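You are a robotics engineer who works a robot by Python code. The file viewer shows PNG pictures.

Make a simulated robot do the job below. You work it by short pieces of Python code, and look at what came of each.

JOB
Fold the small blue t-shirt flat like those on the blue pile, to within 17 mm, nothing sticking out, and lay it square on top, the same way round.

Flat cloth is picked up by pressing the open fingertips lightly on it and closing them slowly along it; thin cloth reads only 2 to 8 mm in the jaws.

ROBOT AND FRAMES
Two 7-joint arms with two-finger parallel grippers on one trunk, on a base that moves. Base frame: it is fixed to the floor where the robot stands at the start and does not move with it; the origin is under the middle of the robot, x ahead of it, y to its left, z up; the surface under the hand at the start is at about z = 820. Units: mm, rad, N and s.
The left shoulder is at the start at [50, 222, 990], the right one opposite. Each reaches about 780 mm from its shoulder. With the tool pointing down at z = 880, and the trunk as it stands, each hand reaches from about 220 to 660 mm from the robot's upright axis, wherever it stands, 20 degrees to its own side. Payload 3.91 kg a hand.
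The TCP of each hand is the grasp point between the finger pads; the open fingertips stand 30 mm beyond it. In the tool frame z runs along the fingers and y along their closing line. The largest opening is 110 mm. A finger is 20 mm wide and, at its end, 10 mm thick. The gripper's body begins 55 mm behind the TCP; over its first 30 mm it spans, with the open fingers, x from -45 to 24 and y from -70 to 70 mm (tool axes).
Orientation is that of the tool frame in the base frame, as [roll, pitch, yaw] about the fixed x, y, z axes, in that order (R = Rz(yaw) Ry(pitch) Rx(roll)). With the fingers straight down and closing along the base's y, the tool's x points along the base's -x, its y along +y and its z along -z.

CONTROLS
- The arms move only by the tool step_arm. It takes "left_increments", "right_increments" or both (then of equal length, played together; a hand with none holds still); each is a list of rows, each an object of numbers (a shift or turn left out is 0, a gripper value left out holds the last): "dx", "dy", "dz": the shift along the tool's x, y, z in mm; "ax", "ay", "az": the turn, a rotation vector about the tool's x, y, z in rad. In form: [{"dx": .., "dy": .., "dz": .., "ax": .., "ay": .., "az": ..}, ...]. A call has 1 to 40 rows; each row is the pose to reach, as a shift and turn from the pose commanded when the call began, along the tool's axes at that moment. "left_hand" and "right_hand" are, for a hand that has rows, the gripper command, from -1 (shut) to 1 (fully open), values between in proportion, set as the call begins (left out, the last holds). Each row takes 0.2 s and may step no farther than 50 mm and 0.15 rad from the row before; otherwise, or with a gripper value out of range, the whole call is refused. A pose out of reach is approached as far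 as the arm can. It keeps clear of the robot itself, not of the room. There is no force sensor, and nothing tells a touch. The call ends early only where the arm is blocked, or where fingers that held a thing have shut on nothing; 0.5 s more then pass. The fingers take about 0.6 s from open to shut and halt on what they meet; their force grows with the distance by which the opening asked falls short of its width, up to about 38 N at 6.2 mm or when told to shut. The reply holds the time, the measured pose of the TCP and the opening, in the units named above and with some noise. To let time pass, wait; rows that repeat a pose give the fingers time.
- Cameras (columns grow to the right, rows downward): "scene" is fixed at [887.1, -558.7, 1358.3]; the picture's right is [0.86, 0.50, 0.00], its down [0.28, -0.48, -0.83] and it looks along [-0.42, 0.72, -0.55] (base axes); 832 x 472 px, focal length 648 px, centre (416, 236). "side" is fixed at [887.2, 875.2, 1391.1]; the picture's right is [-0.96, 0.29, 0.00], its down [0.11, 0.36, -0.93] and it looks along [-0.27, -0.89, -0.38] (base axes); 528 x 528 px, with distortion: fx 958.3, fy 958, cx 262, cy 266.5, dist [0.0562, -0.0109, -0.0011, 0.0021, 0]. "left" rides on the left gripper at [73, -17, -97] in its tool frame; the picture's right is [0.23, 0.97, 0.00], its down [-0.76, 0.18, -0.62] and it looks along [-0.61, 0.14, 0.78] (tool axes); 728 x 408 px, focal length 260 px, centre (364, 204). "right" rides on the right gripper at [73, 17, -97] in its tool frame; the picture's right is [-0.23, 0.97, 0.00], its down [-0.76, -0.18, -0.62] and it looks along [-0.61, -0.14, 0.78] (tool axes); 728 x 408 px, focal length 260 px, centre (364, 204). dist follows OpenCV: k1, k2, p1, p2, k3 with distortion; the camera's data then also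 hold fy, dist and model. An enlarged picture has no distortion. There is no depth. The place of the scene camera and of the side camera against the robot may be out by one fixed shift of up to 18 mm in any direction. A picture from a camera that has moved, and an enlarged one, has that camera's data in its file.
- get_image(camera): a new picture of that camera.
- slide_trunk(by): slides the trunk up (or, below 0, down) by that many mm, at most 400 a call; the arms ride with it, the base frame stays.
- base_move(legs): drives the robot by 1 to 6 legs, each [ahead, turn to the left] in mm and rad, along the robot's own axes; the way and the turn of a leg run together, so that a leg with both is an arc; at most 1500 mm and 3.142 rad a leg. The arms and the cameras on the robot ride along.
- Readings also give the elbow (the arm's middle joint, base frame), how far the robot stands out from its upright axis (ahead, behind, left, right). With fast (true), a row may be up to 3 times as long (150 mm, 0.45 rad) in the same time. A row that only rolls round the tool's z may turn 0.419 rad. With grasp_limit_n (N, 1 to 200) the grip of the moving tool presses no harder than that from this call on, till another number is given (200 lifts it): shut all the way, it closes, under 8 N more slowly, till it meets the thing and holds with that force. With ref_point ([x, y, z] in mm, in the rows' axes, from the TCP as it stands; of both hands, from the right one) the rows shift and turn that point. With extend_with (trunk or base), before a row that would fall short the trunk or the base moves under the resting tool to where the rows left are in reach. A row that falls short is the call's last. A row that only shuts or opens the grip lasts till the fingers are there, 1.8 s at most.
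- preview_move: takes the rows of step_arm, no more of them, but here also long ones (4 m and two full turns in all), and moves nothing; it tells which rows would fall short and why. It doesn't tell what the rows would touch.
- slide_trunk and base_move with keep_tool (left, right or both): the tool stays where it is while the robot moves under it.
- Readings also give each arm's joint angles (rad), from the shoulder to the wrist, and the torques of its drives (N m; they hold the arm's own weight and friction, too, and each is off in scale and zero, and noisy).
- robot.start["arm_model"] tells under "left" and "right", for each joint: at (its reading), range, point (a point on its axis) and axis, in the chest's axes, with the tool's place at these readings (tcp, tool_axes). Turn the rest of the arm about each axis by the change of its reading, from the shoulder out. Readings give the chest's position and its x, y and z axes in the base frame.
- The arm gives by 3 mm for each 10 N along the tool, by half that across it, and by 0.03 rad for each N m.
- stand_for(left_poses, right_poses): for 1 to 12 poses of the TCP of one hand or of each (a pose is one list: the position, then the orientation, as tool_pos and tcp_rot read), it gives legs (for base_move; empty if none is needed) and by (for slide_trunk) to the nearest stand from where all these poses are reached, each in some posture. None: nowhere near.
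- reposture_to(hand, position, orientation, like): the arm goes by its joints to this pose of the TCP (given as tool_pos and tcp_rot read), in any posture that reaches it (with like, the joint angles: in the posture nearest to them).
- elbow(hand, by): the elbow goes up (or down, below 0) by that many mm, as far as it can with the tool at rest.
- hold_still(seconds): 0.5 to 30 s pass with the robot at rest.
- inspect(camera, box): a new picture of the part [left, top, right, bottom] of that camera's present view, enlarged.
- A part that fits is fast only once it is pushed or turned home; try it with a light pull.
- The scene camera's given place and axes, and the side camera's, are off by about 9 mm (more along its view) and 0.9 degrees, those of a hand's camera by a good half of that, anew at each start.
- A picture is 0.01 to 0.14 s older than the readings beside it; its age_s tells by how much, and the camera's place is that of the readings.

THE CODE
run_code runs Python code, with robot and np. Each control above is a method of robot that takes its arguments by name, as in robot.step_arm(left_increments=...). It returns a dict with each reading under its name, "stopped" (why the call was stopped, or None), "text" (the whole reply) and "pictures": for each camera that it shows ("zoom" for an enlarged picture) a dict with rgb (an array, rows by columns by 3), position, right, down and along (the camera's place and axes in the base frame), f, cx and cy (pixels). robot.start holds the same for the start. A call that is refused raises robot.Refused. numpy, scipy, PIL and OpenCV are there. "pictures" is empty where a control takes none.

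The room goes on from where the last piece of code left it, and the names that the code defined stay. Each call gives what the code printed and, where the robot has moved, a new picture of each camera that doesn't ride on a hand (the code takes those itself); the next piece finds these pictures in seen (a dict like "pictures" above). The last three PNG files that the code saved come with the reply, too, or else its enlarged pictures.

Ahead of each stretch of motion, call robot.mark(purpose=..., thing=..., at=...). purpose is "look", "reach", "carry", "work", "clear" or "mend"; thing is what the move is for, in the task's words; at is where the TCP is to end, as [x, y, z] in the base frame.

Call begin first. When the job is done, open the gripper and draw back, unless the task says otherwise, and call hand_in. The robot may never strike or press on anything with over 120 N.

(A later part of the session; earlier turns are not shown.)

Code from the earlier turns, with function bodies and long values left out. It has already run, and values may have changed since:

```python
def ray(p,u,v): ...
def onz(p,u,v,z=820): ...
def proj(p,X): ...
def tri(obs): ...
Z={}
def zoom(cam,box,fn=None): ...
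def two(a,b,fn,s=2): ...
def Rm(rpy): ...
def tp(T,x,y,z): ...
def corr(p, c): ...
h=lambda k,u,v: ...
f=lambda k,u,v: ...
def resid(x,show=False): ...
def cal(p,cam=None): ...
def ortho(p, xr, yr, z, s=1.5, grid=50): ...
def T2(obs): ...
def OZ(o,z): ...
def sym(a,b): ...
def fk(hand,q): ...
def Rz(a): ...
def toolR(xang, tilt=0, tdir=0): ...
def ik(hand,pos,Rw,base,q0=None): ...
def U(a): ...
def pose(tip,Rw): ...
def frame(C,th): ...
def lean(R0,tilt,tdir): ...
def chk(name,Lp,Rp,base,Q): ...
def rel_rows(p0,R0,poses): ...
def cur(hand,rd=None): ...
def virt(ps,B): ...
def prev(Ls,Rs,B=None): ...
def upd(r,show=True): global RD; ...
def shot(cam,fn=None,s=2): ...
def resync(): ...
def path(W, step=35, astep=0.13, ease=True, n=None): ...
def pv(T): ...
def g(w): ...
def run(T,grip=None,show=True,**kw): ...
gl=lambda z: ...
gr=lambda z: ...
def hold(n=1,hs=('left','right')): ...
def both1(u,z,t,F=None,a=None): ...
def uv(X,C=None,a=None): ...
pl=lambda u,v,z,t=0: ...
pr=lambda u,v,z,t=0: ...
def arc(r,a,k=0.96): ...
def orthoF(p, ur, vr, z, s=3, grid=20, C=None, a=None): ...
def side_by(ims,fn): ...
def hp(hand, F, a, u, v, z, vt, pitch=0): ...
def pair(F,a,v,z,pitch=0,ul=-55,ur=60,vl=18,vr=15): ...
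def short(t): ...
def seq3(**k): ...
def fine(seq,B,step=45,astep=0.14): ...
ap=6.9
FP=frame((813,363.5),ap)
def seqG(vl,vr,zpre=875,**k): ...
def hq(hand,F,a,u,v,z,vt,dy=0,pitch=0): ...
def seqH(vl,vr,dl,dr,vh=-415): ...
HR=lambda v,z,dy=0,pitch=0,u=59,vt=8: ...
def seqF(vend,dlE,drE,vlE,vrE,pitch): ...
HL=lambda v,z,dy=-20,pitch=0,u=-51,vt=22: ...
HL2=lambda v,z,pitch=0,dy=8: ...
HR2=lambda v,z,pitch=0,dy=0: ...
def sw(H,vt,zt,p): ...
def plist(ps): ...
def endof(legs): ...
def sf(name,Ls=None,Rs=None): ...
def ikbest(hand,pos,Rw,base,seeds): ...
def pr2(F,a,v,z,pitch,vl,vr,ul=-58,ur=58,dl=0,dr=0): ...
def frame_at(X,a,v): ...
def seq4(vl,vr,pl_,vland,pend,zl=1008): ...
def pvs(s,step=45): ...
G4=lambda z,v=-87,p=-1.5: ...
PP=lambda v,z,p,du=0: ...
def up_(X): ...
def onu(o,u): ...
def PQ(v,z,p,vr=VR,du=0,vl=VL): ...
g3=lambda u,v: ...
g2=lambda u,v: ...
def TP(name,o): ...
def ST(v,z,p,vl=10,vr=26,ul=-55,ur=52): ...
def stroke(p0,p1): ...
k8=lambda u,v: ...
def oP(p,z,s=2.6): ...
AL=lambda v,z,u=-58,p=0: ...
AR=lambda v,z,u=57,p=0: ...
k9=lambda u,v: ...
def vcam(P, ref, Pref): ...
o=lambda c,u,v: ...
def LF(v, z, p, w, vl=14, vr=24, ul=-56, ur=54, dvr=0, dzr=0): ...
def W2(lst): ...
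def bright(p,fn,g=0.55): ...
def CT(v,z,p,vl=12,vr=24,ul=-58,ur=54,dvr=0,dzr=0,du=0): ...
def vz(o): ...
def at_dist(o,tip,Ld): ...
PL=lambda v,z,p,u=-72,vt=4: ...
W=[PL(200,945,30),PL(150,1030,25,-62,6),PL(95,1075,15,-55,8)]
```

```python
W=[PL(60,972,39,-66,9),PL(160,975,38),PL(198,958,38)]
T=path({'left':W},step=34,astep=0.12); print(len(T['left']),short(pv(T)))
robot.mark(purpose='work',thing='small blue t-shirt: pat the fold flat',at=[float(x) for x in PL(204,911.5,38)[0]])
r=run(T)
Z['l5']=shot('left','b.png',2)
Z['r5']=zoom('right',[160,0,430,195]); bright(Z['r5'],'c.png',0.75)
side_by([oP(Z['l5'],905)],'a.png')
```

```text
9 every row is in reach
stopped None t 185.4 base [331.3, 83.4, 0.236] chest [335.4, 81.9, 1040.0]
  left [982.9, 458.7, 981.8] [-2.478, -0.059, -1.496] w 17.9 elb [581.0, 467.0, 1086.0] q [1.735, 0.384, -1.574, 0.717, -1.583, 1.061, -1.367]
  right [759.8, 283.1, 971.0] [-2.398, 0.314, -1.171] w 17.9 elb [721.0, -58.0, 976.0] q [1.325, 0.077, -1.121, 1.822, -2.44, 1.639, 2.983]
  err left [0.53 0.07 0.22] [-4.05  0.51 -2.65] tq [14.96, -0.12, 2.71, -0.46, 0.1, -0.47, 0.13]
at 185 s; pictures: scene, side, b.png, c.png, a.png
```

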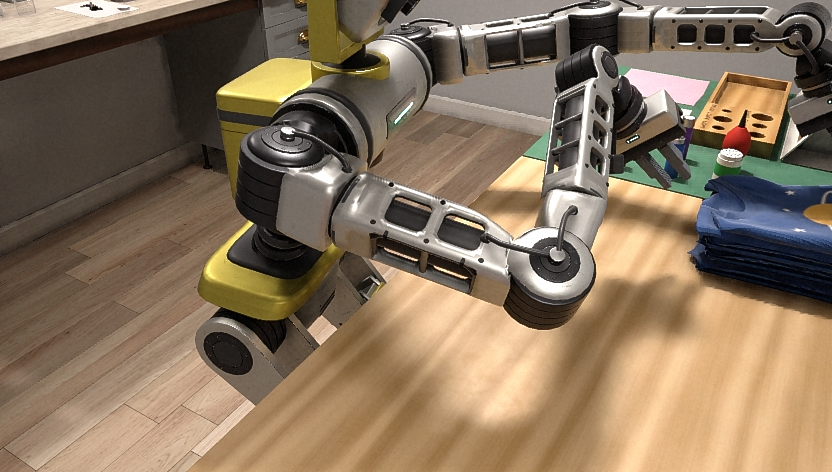

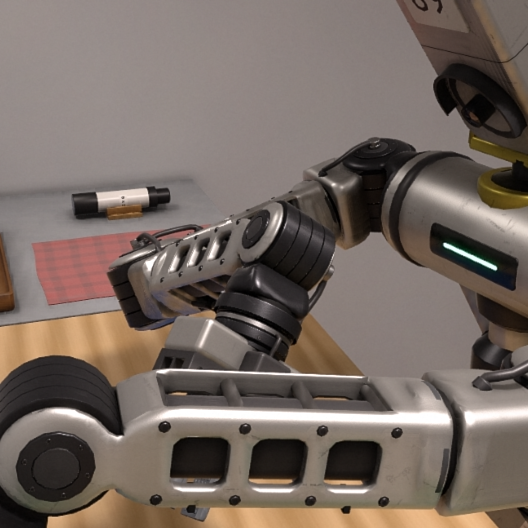

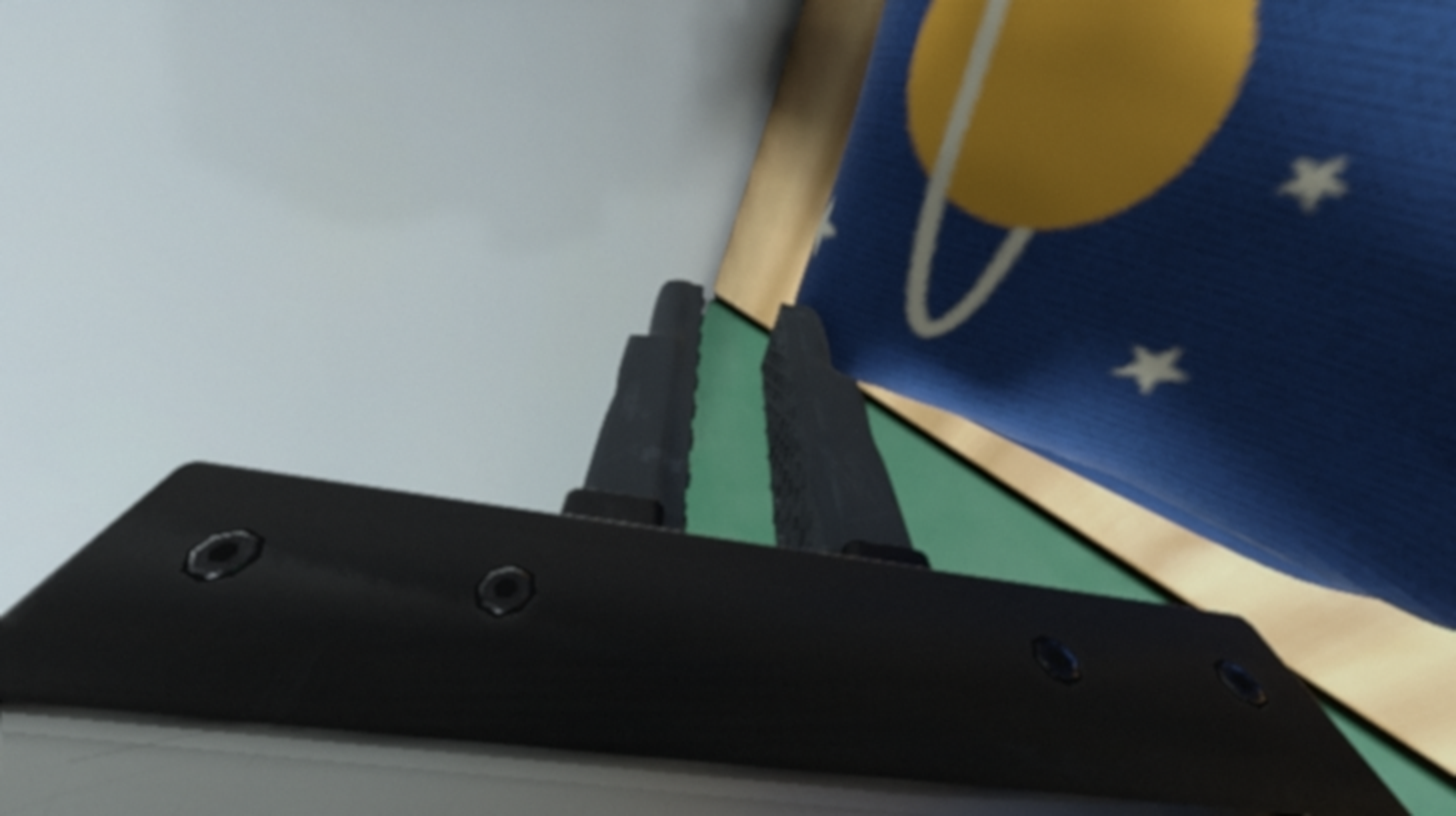

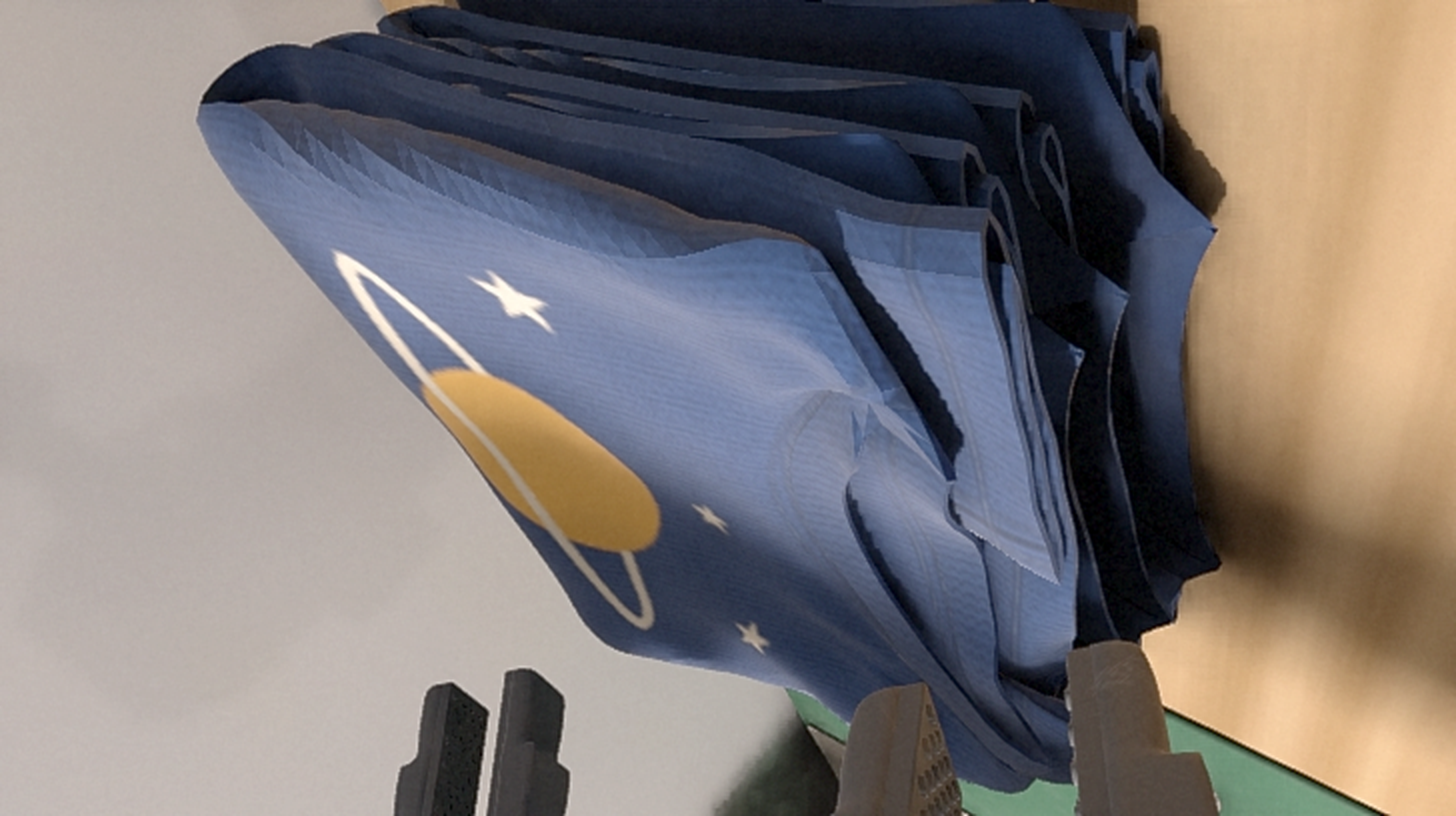

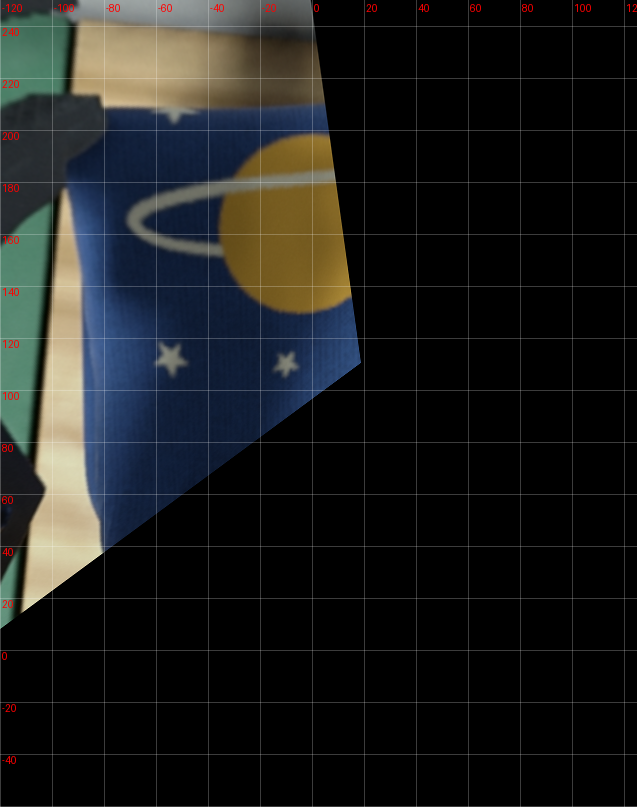

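```python
W=[PL(202,930,38,-74),PL(204,911,38,-74)]
T=path({'left':W},step=9,astep=0.12)
T['left']+= [T['left'][-1]]
print(len(T['left']),short(pv(T)))
r=run(T)
Z['r6']=zoom('right',[160,0,430,195]); bright(Z['r6'],'a.png',0.75)
W=[PL(203,935,38,-74),PL(185,970,38,-72)]
T=path({'left':W},step=16,astep=0.12)
r=run(T)
Z['r7']=zoom('right',[160,0,430,195]); bright(Z['r7'],'c.png',0.75)
Z['l7']=shot('left','b.png',2)
```

```text
8 every row is in reach
stopped None t 187.1 base [331.3, 83.4, 0.236] chest [335.4, 81.9, 1040.0]
  left [988.1, 461.1, 934.1] [-2.478, -0.058, -1.496] w 17.9 elb [583.0, 468.0, 1063.0] q [1.653, 0.387, -1.587, 0.721, -1.604, 0.976, -1.361]
  right [759.9, 283.0, 971.0] [-2.398, 0.314, -1.171] w 17.9 elb [721.0, -58.0, 976.0] q [1.325, 0.079, -1.121, 1.822, -2.44, 1.639, 2.983]
  err left [ 0.01 -0.24 -0.48] [-3.06  0.58 -2.65] tq [15.02, 0.11, 2.89, -0.44, 0.12, -0.46, 0.13]
stopped None t 188.7 base [331.3, 83.4, 0.236] chest [335.4, 81.8, 1040.0]
  left [969.6, 456.8, 993.7] [-2.477, -0.058, -1.496] w 17.9 elb [569.0, 482.0, 1092.0] q [1.761, 0.447, -1.578, 0.84, -1.606, 1.084, -1.299]
  right [759.8, 282.9, 971.0] [-2.398, 0.314, -1.171] w 17.9 elb [721.0, -58.0, 976.0] q [1.325, 0.079, -1.121, 1.822, -2.44, 1.639, 2.983]
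  err left [ 0.13 -0.27  0.12] [-2.98 -0.41 -2.6 ] tq [14.73, -0.86, 3.7, -1.2, 0.16, -0.33, 0.09]
at 189 s; pictures: scene, side, a.png, c.png, b.png
```

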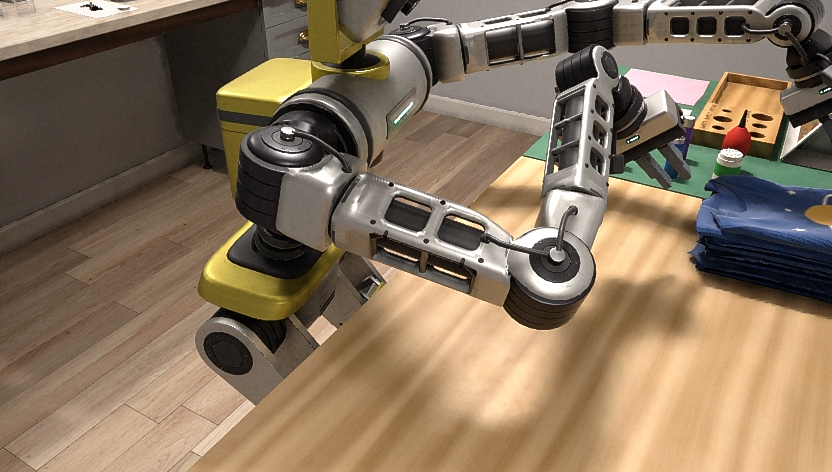

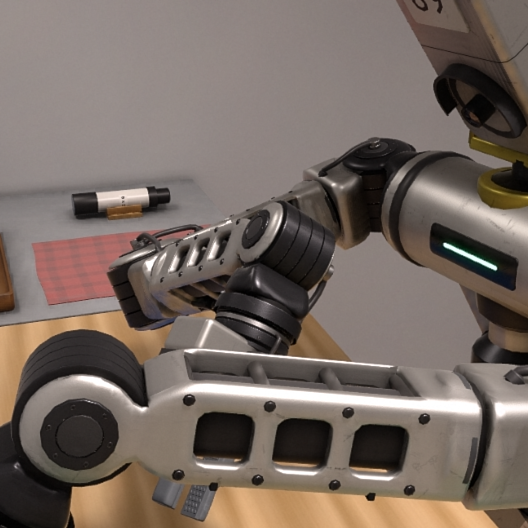

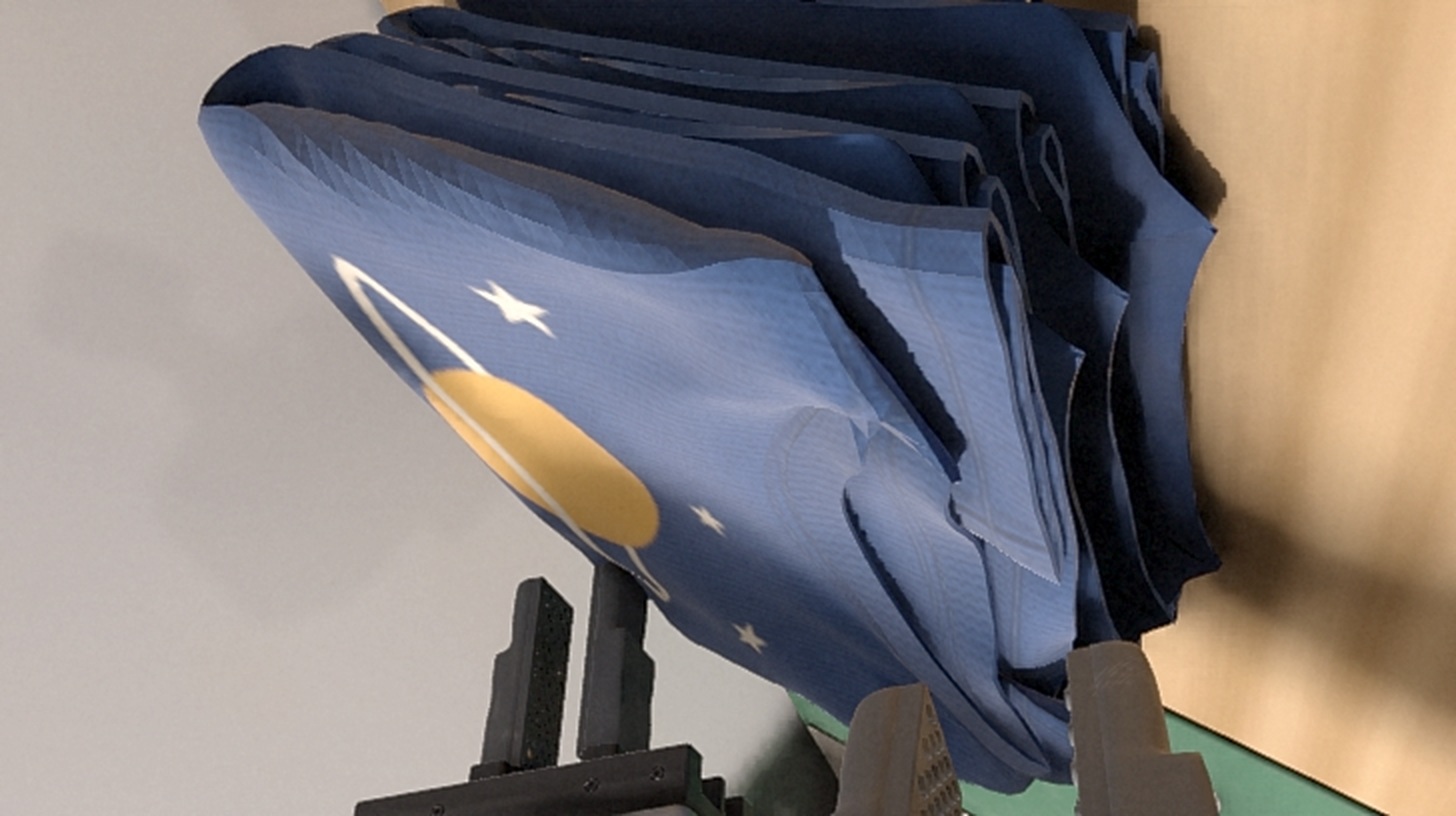

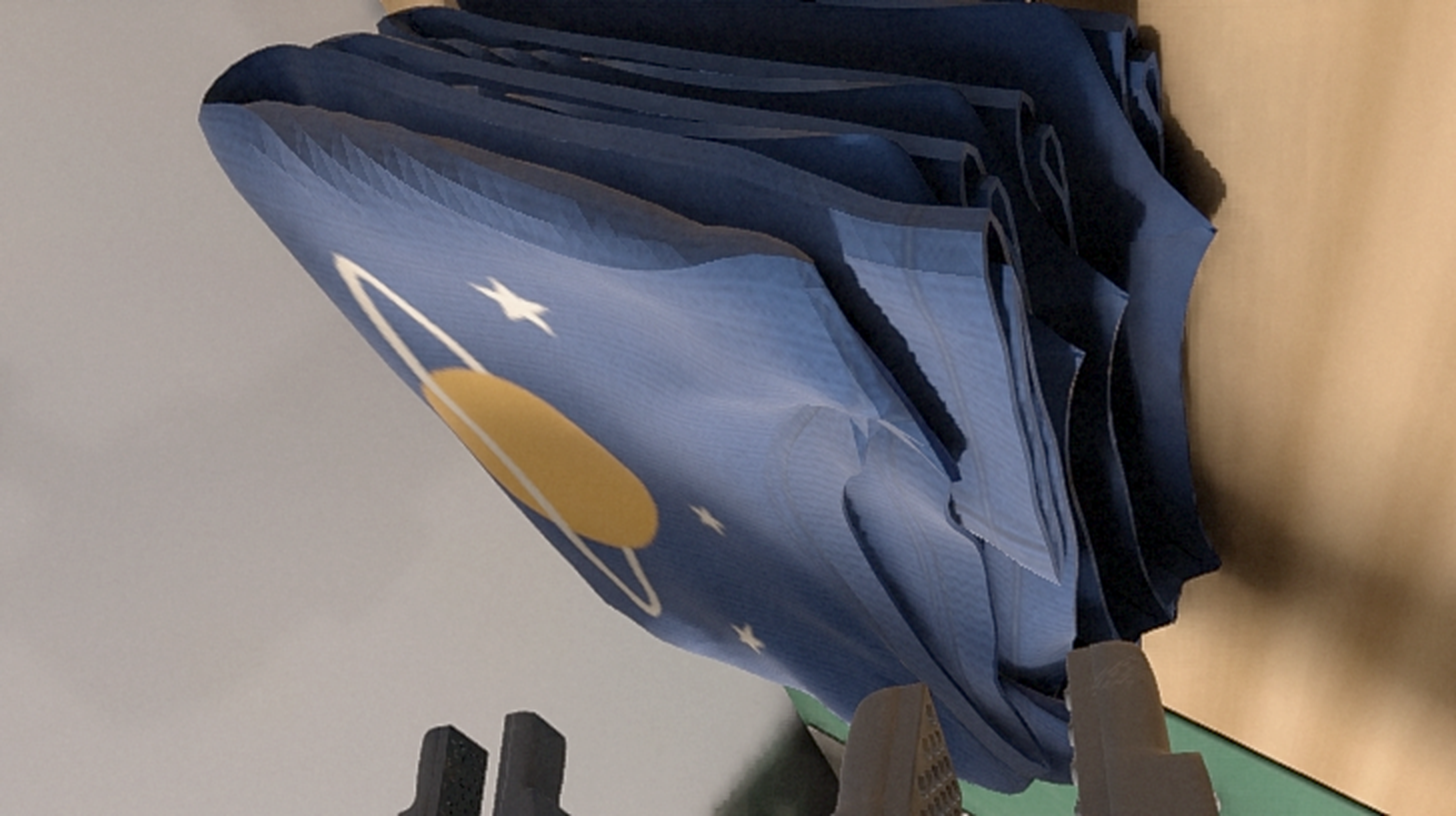

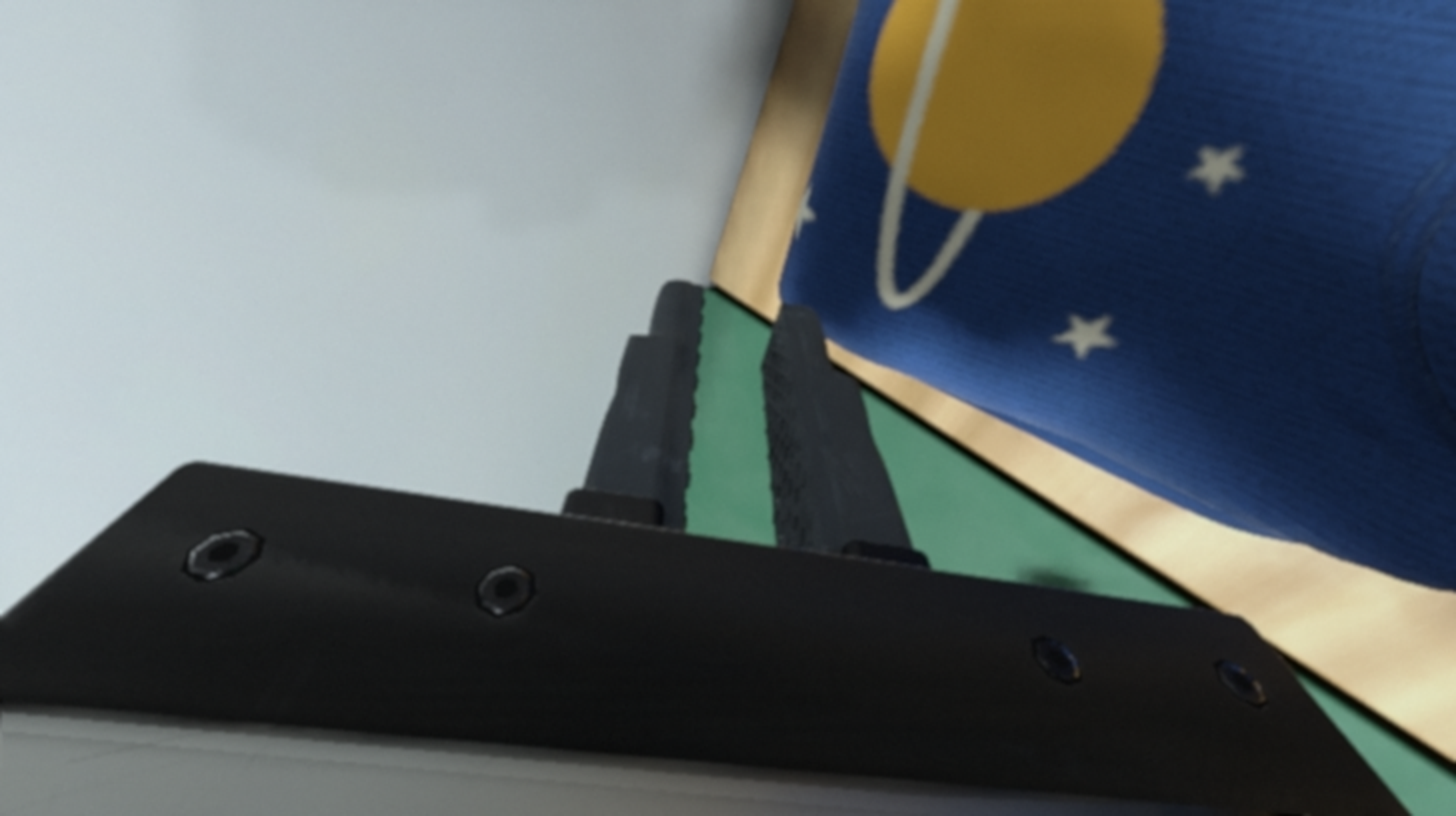

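```python
Z['s7']=zoom('scene',[690,160,832,300]); bright(Z['s7'],'a.png',0.75)
TP('ringL',[h('r7',655,613),h('l7',897,308)])
TP('starL',[h('r7',748,638),h('l7',1086,336)])
TP('small',[h('r7',707,518),h('l7',1217,168)])
def graze(o,v):
    P_,d=vz(o); return (P_+d*(v-P_[1])/d[1]).round(1)
for k,pxs in(('r5',[(603,643),(560,575),(480,468),(400,372),(300,255),(230,180)]),('r7',[(660,640),(610,604),(560,552),(480,466),(400,372),(300,255),(230,180)])):
    print(k,[graze(h(k,*px),192) for px in pxs])
print('far edge',[up_(OZ(h('l7',*px),899)) for px in[(780,290),(800,210),(830,110),(858,5)]])
side_by([oP(Z['l7'],903)],'b.png')
```

```text
ringL [-70.2 163.1 909.2] [array([-1.8, -1.8]), array([0.7, 2.3])]
starL [-56.6 113.1 907.7] [array([-2. , -2.5]), array([0.9, 3.2])]
small [-12.7 109.9 899.6] [array([-2.5, -2.5]), array([0.8, 3.7])]
r5 [array([-90.7, 192. , 921.2]), array([-59.1, 192. , 916.9]), array([-14.6, 192. , 914.2]), array([ 19.4, 192. , 914. ]), array([ 53.5, 192. , 914.2]), array([ 72.5, 192. , 915.4])]
r7 [array([-109.3,  192. ,  904.1]), array([-81.5, 192. , 910.1]), array([-52.9, 192. , 911.9]), array([-13.9, 192. , 913.8]), array([ 19.6, 192. , 914. ]), array([ 53.7, 192. , 914.2]), array([ 72.8, 192. , 915.3])]
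far edge [array([-84.8, 211.4, 899. ]), array([-54.6, 212.8, 899. ]), array([-22.6, 212.6, 899. ]), array([  4.9, 213.6, 899. ])]
at 189 s; pictures: a.png, b.png
```

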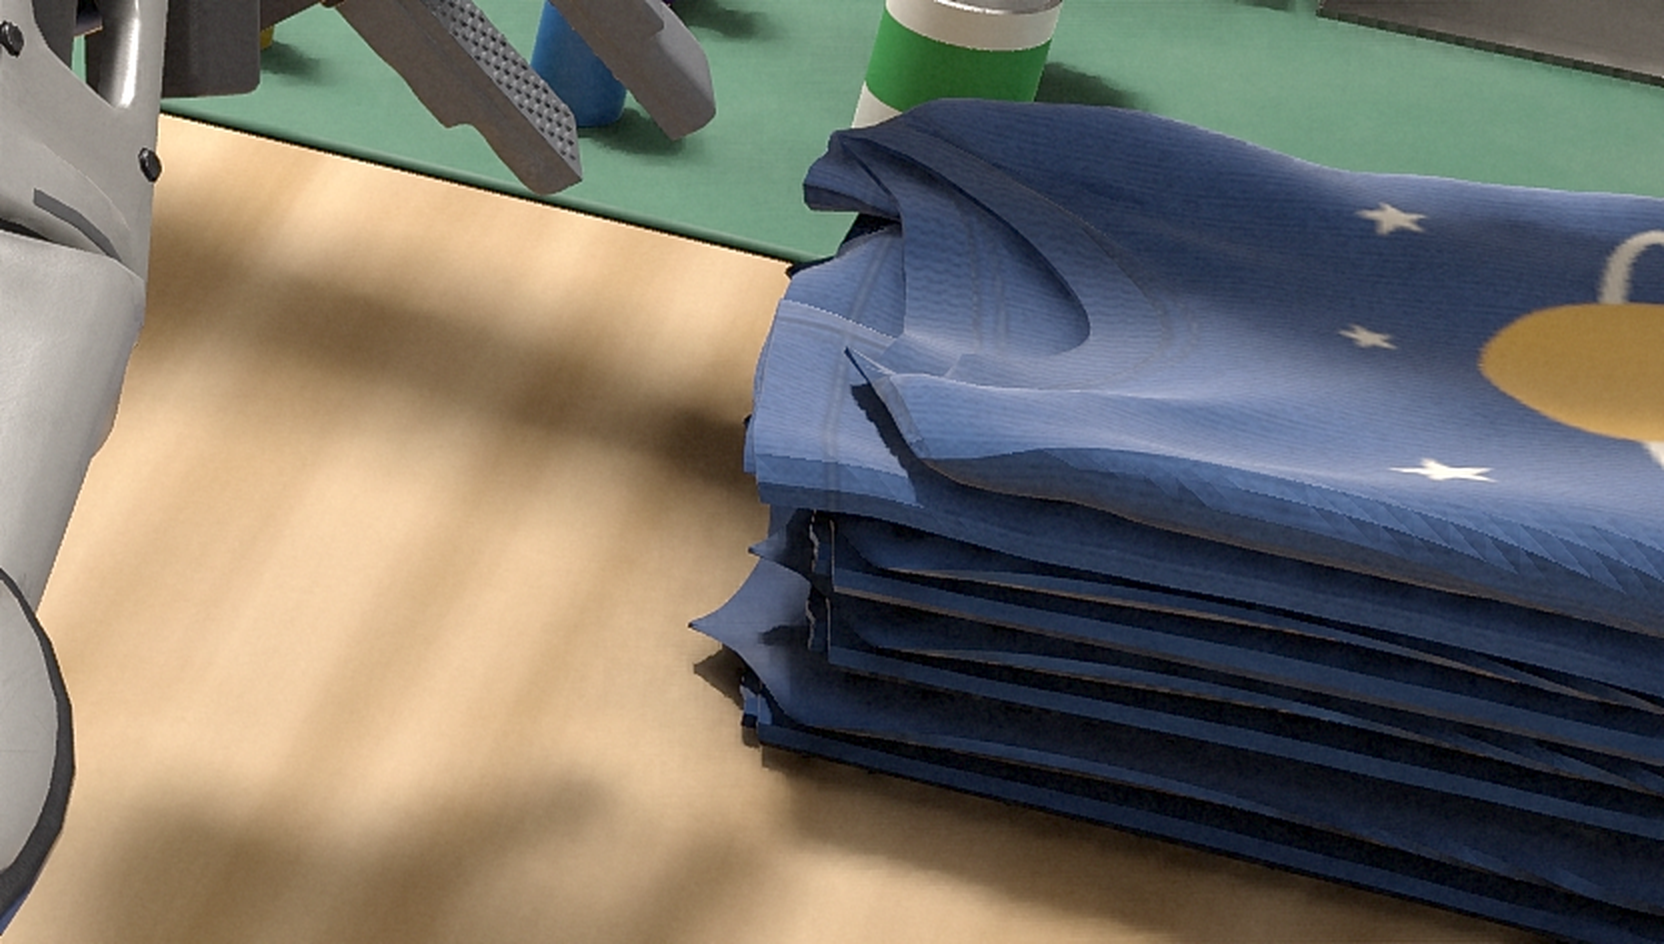

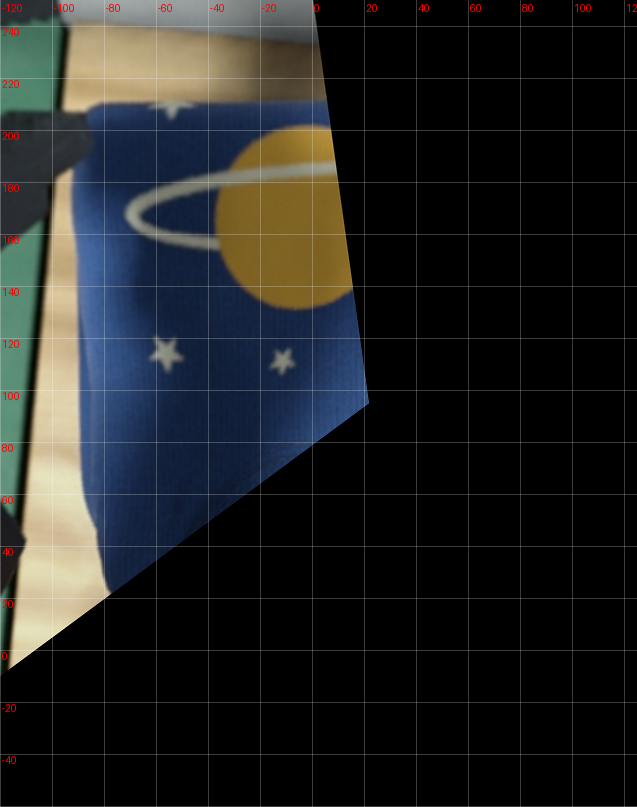

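```python
for px in[(850,130),(900,113),(960,98),(1050,102),(1130,108),(1220,135),(1320,168),(1450,180),(1650,198)]:
    print(px,[up_(onu(h('s7',*px),u)) for u in(-60,-72)])
for px in[(1020,793),(960,778),(850,725),(790,690)]:
    print(px,[up_(onu(h('r7',*px),u)) for u in(-60,-72)])
TP('peakL',[h('s7',837,137),h('r7',1049,764)])
TP('peakR',[h('s7',847,348),h('r7',958,482)])
TP('shR',[h('s7',920,459),h('r7',812,262)])
TP('starR',[h('s7',1443,471),h('r7',513,306)])
```

```text
(850, 130) [array([-60. ,   2.5, 903.9]), array([-72. ,   3. , 898.4])]
(900, 113) [array([-60. ,  11.6, 910.3]), array([-72. ,  12.2, 904.9])]
(960, 98) [array([-60. ,  22.7, 916.6]), array([-72. ,  23.5, 911.2])]
(1050, 102) [array([-60. ,  40.7, 919.6]), array([-72. ,  41.7, 914.3])]
(1130, 108) [array([-60. ,  56.7, 921.6]), array([-72. ,  57.8, 916.3])]
(1220, 135) [array([-60. ,  75.6, 919.1]), array([-72. ,  77. , 913.8])]
(1320, 168) [array([-60. ,  96.6, 915.7]), array([-72. ,  98.2, 910.4])]
(1450, 180) [array([-60. , 121.5, 918.5]), array([-72. , 123.4, 913.2])]
(1650, 198) [array([-60. , 158.7, 922.8]), array([-72. , 161. , 917.5])]
(1020, 793) [array([-60. ,   8.1, 912.9]), array([-72. ,  14.1, 908.4])]
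(960, 778) [array([-60. ,  25.4, 916.7]), array([-72. ,  32.2, 912.5])]
(850, 725) [array([-60. ,  64.4, 917.4]), array([-72. ,  73.1, 913.2])]
(790, 690) [array([-60. ,  88.8, 916.2]), array([-72. ,  98.8, 911.9])]
peakL [-47.1  -0.3 907.4] [array([-0. ,  0.2]), array([-0.1,  0.2])]
peakR [ 35.7   9.4 897.8] [array([-0.4,  0.7]), array([-0.5,  0.7])]
shR [ 77.9  26.1 898. ] [array([-0.5,  0.7]), array([-0.6,  0.9])]
starR [ 52.2 120.2 906.3] [array([-0.1,  0.2]), array([-0.1,  0.2])]
at 189 s; pictures: none, as the robot has not moved
```

```python
W=[PL(120,968,26,-70),PL(62,945,13,-67),PL(56,922,12,-66)]
T=path({'left':W},step=28,astep=0.12)
T['left']+=[PL(56,912,12,-66),PL(56,905,12,-66),PL(56,902.5,12,-66),PL(56,902.5,12,-66),PL(56,912,12,-66),PL(54,932,12,-66),PL(46,955,13,-66),PL(35,975,14,-66)]
print(len(T['left']),short(pv(T)))
robot.mark(purpose='work',thing='small blue t-shirt: pat the shoulder flat',at=[float(x) for x in PL(56,902.5,12,-66)[0]])
r=run(T)
Z['s8']=zoom('scene',[690,160,832,300]); bright(Z['s8'],'a.png',0.75)
Z['r8']=zoom('right',[160,0,430,195]); bright(Z['r8'],'c.png',0.75)
Z['l8']=shot('left','b.png',2)
```

```text
15 every row is in reach
stopped None t 192.2 base [331.3, 83.4, 0.236] chest [335.5, 81.9, 1040.6]
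  left [832.3, 434.7, 1004.0] [-2.901, -0.068, -1.464] w 17.9 elb [519.0, 528.0, 1119.0] q [1.895, 0.663, -1.609, 1.265, -1.426, 1.557, -1.082]
  right [759.9, 283.2, 970.8] [-2.398, 0.314, -1.171] w 17.9 elb [721.0, -58.0, 976.0] q [1.325, 0.079, -1.121, 1.822, -2.442, 1.637, 2.985]
  err left [-0.08  0.27 -0.04] [-0.72  4.27  2.99] tq [12.52, -2.58, 4.19, -1.94, 0.2, -0.06, 0.07]
at 192 s; pictures: scene, side, a.png, c.png, b.png
```

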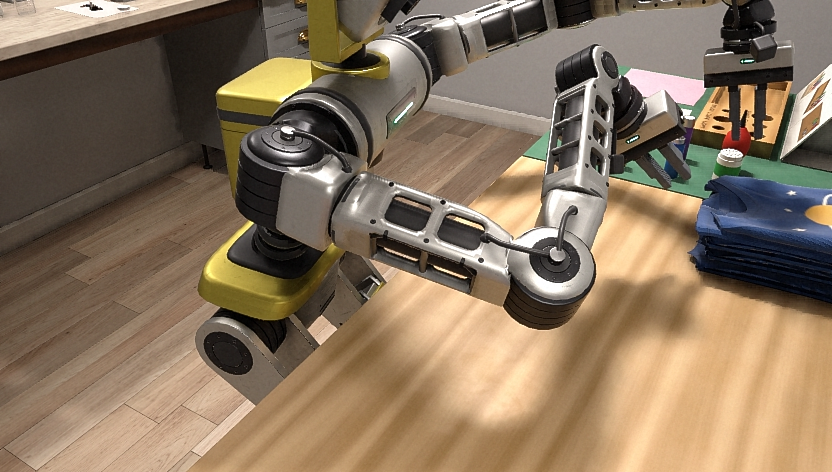

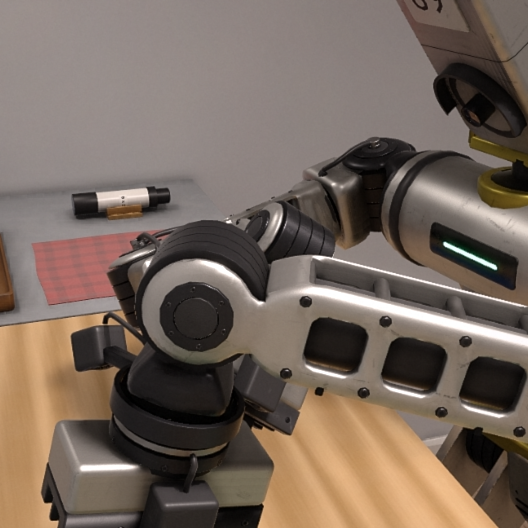

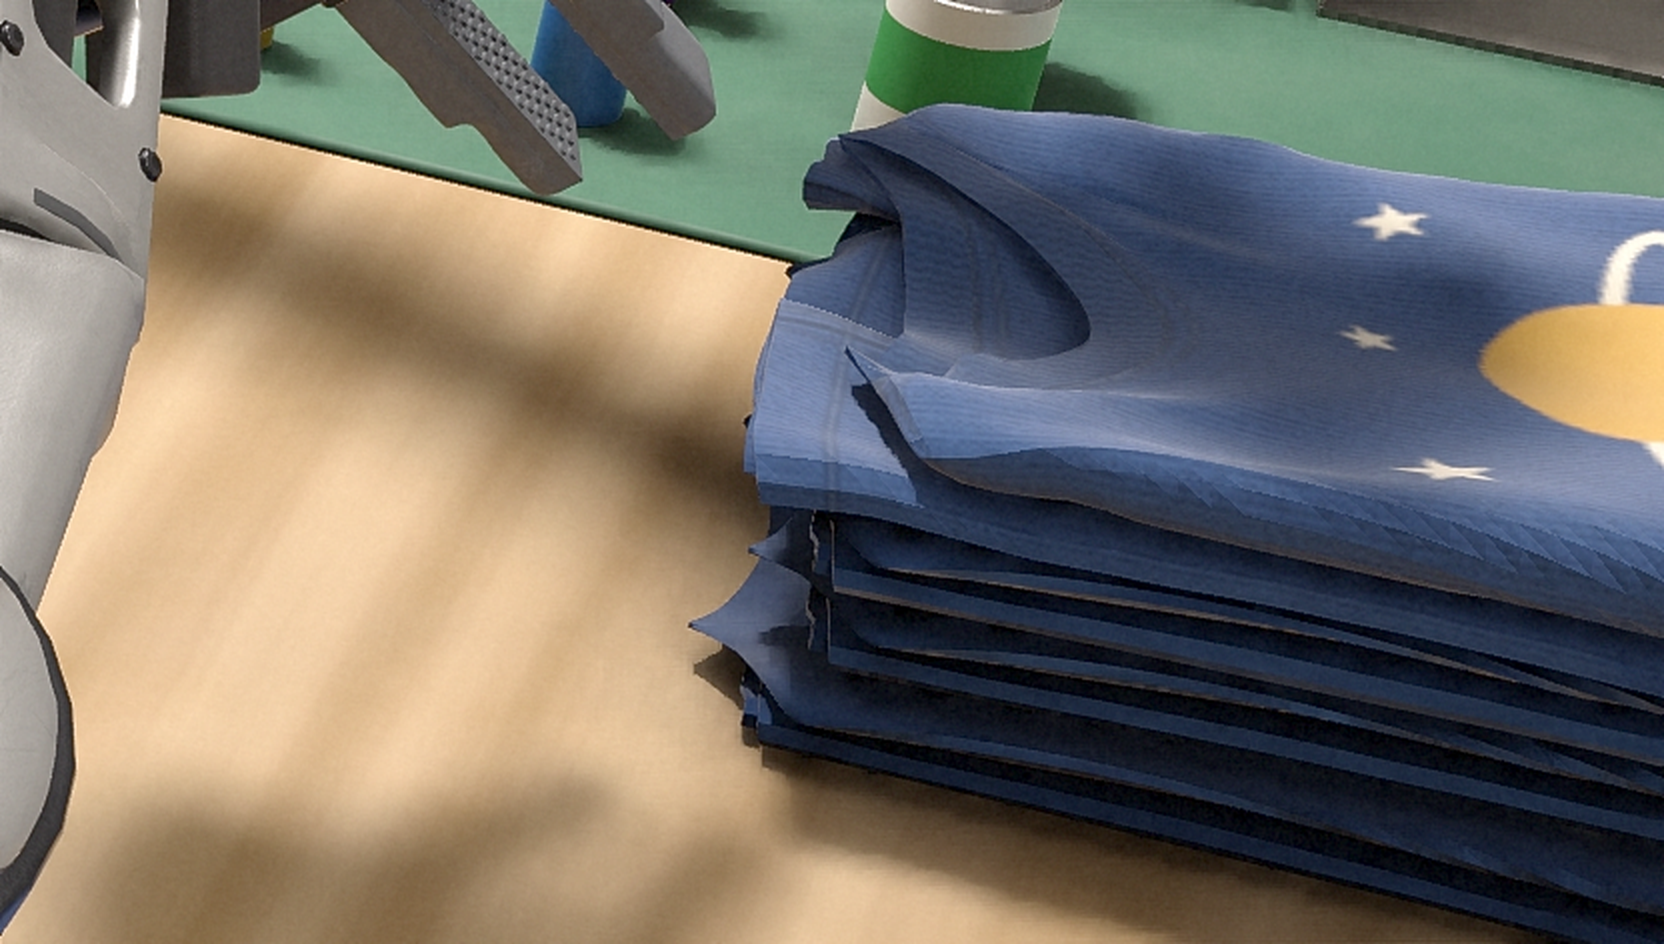

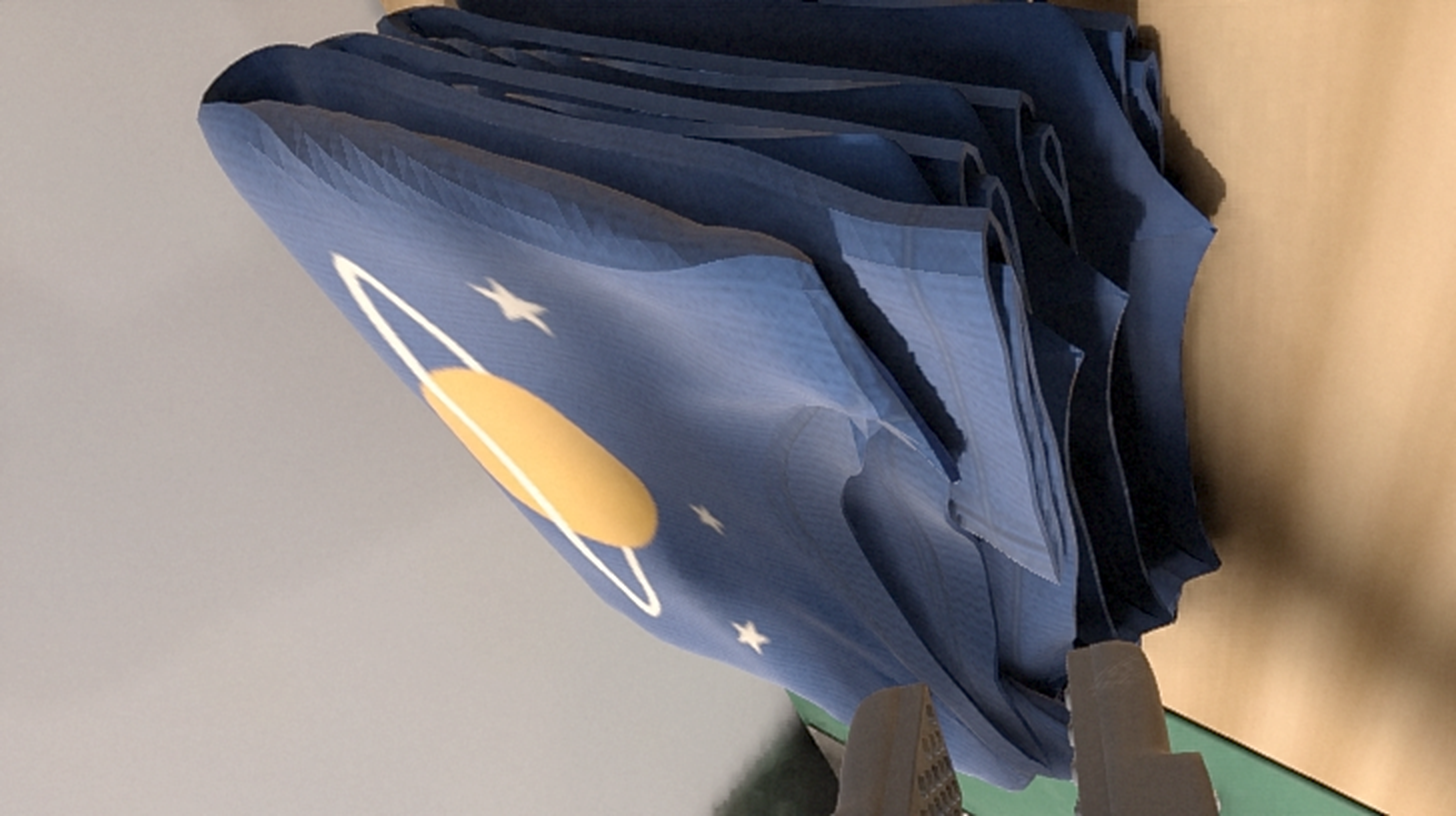

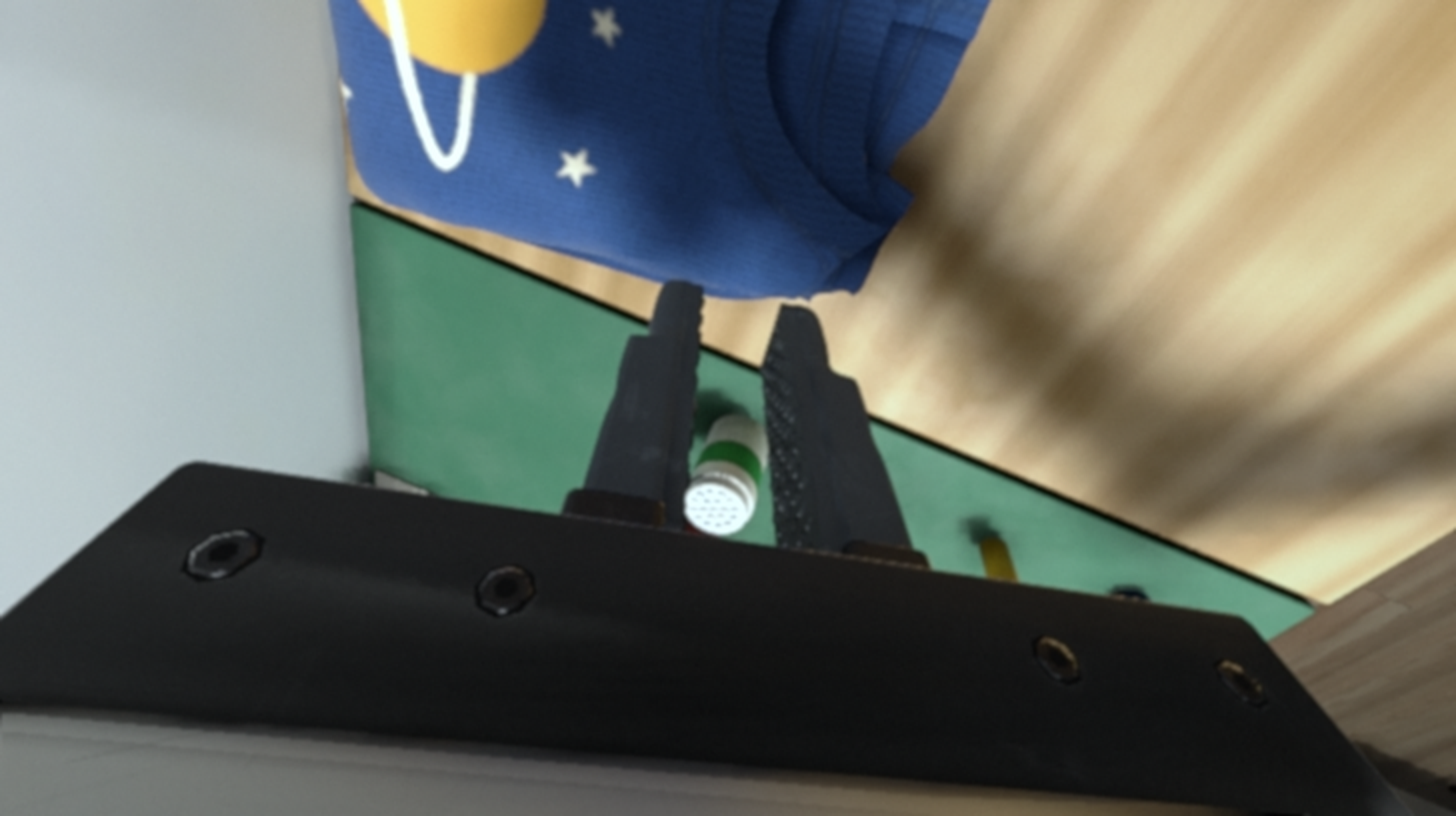

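```python
WL=[PL(-20,1010,16,-72,2),PL(-90,1030,20,-80,0)]
WR=[hq('right',FP,ap,72,-70,990,20,0,31),hq('right',FP,ap,95,-95,1025,16,0,22)]
T=path({'left':WL,'right':WR},step=26,astep=0.1)
print(len(T['left']),short(pv(T)))
robot.mark(purpose='clear',thing='hands away from the blue pile',at=[float(x) for x in WL[-1][0]])
r=run(T,grip={'left':110,'right':110})
Z['s9']=zoom('scene',[660,130,832,320],'a.png')
Z['l9']=shot('left'); Z['r9']=shot('right','c.png',2)
Z['r9z']=zoom('right',[130,0,400,200])
side_by([oP(Z['l9'],900),oP(Z['r9z'],900),oP(Z['Lp'],880)],'b.png')
```

```text
7 right : row 6, 7 (row 6: joint 6, 7 at its end ; short by 10.0 mm and 0.035 rad
stopped None t 194.0 base [331.3, 83.4, 0.236] chest [335.5, 81.9, 1040.3]
  left [712.9, 430.8, 1056.6] [-2.798, -0.003, -1.452] w 109.6 elb [427.0, 577.0, 1132.0] q [2.105, 0.983, -1.58, 1.824, -1.401, 1.658, -0.833]
  right [726.6, 257.0, 1041.2] [-2.688, 0.276, -1.318] w 109.6 elb [716.0, -19.0, 1016.0] q [1.447, -0.063, -0.866, 1.696, -2.162, 2.009, 3.014]
  err left [ 9.05 -0.08 -1.59] [-3.63  5.08 -1.64] tq [8.13, -4.98, 3.95, -2.86, 0.08, -0.09, 0.03]
  err right [  6.23   8.73 -10.54] [ 29.83 -48.01  10.65] tq [11.91, -0.78, 5.57, 1.04, -0.37, -0.33, -0.05]
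at 194 s; pictures: scene, side, a.png, c.png, b.png
```

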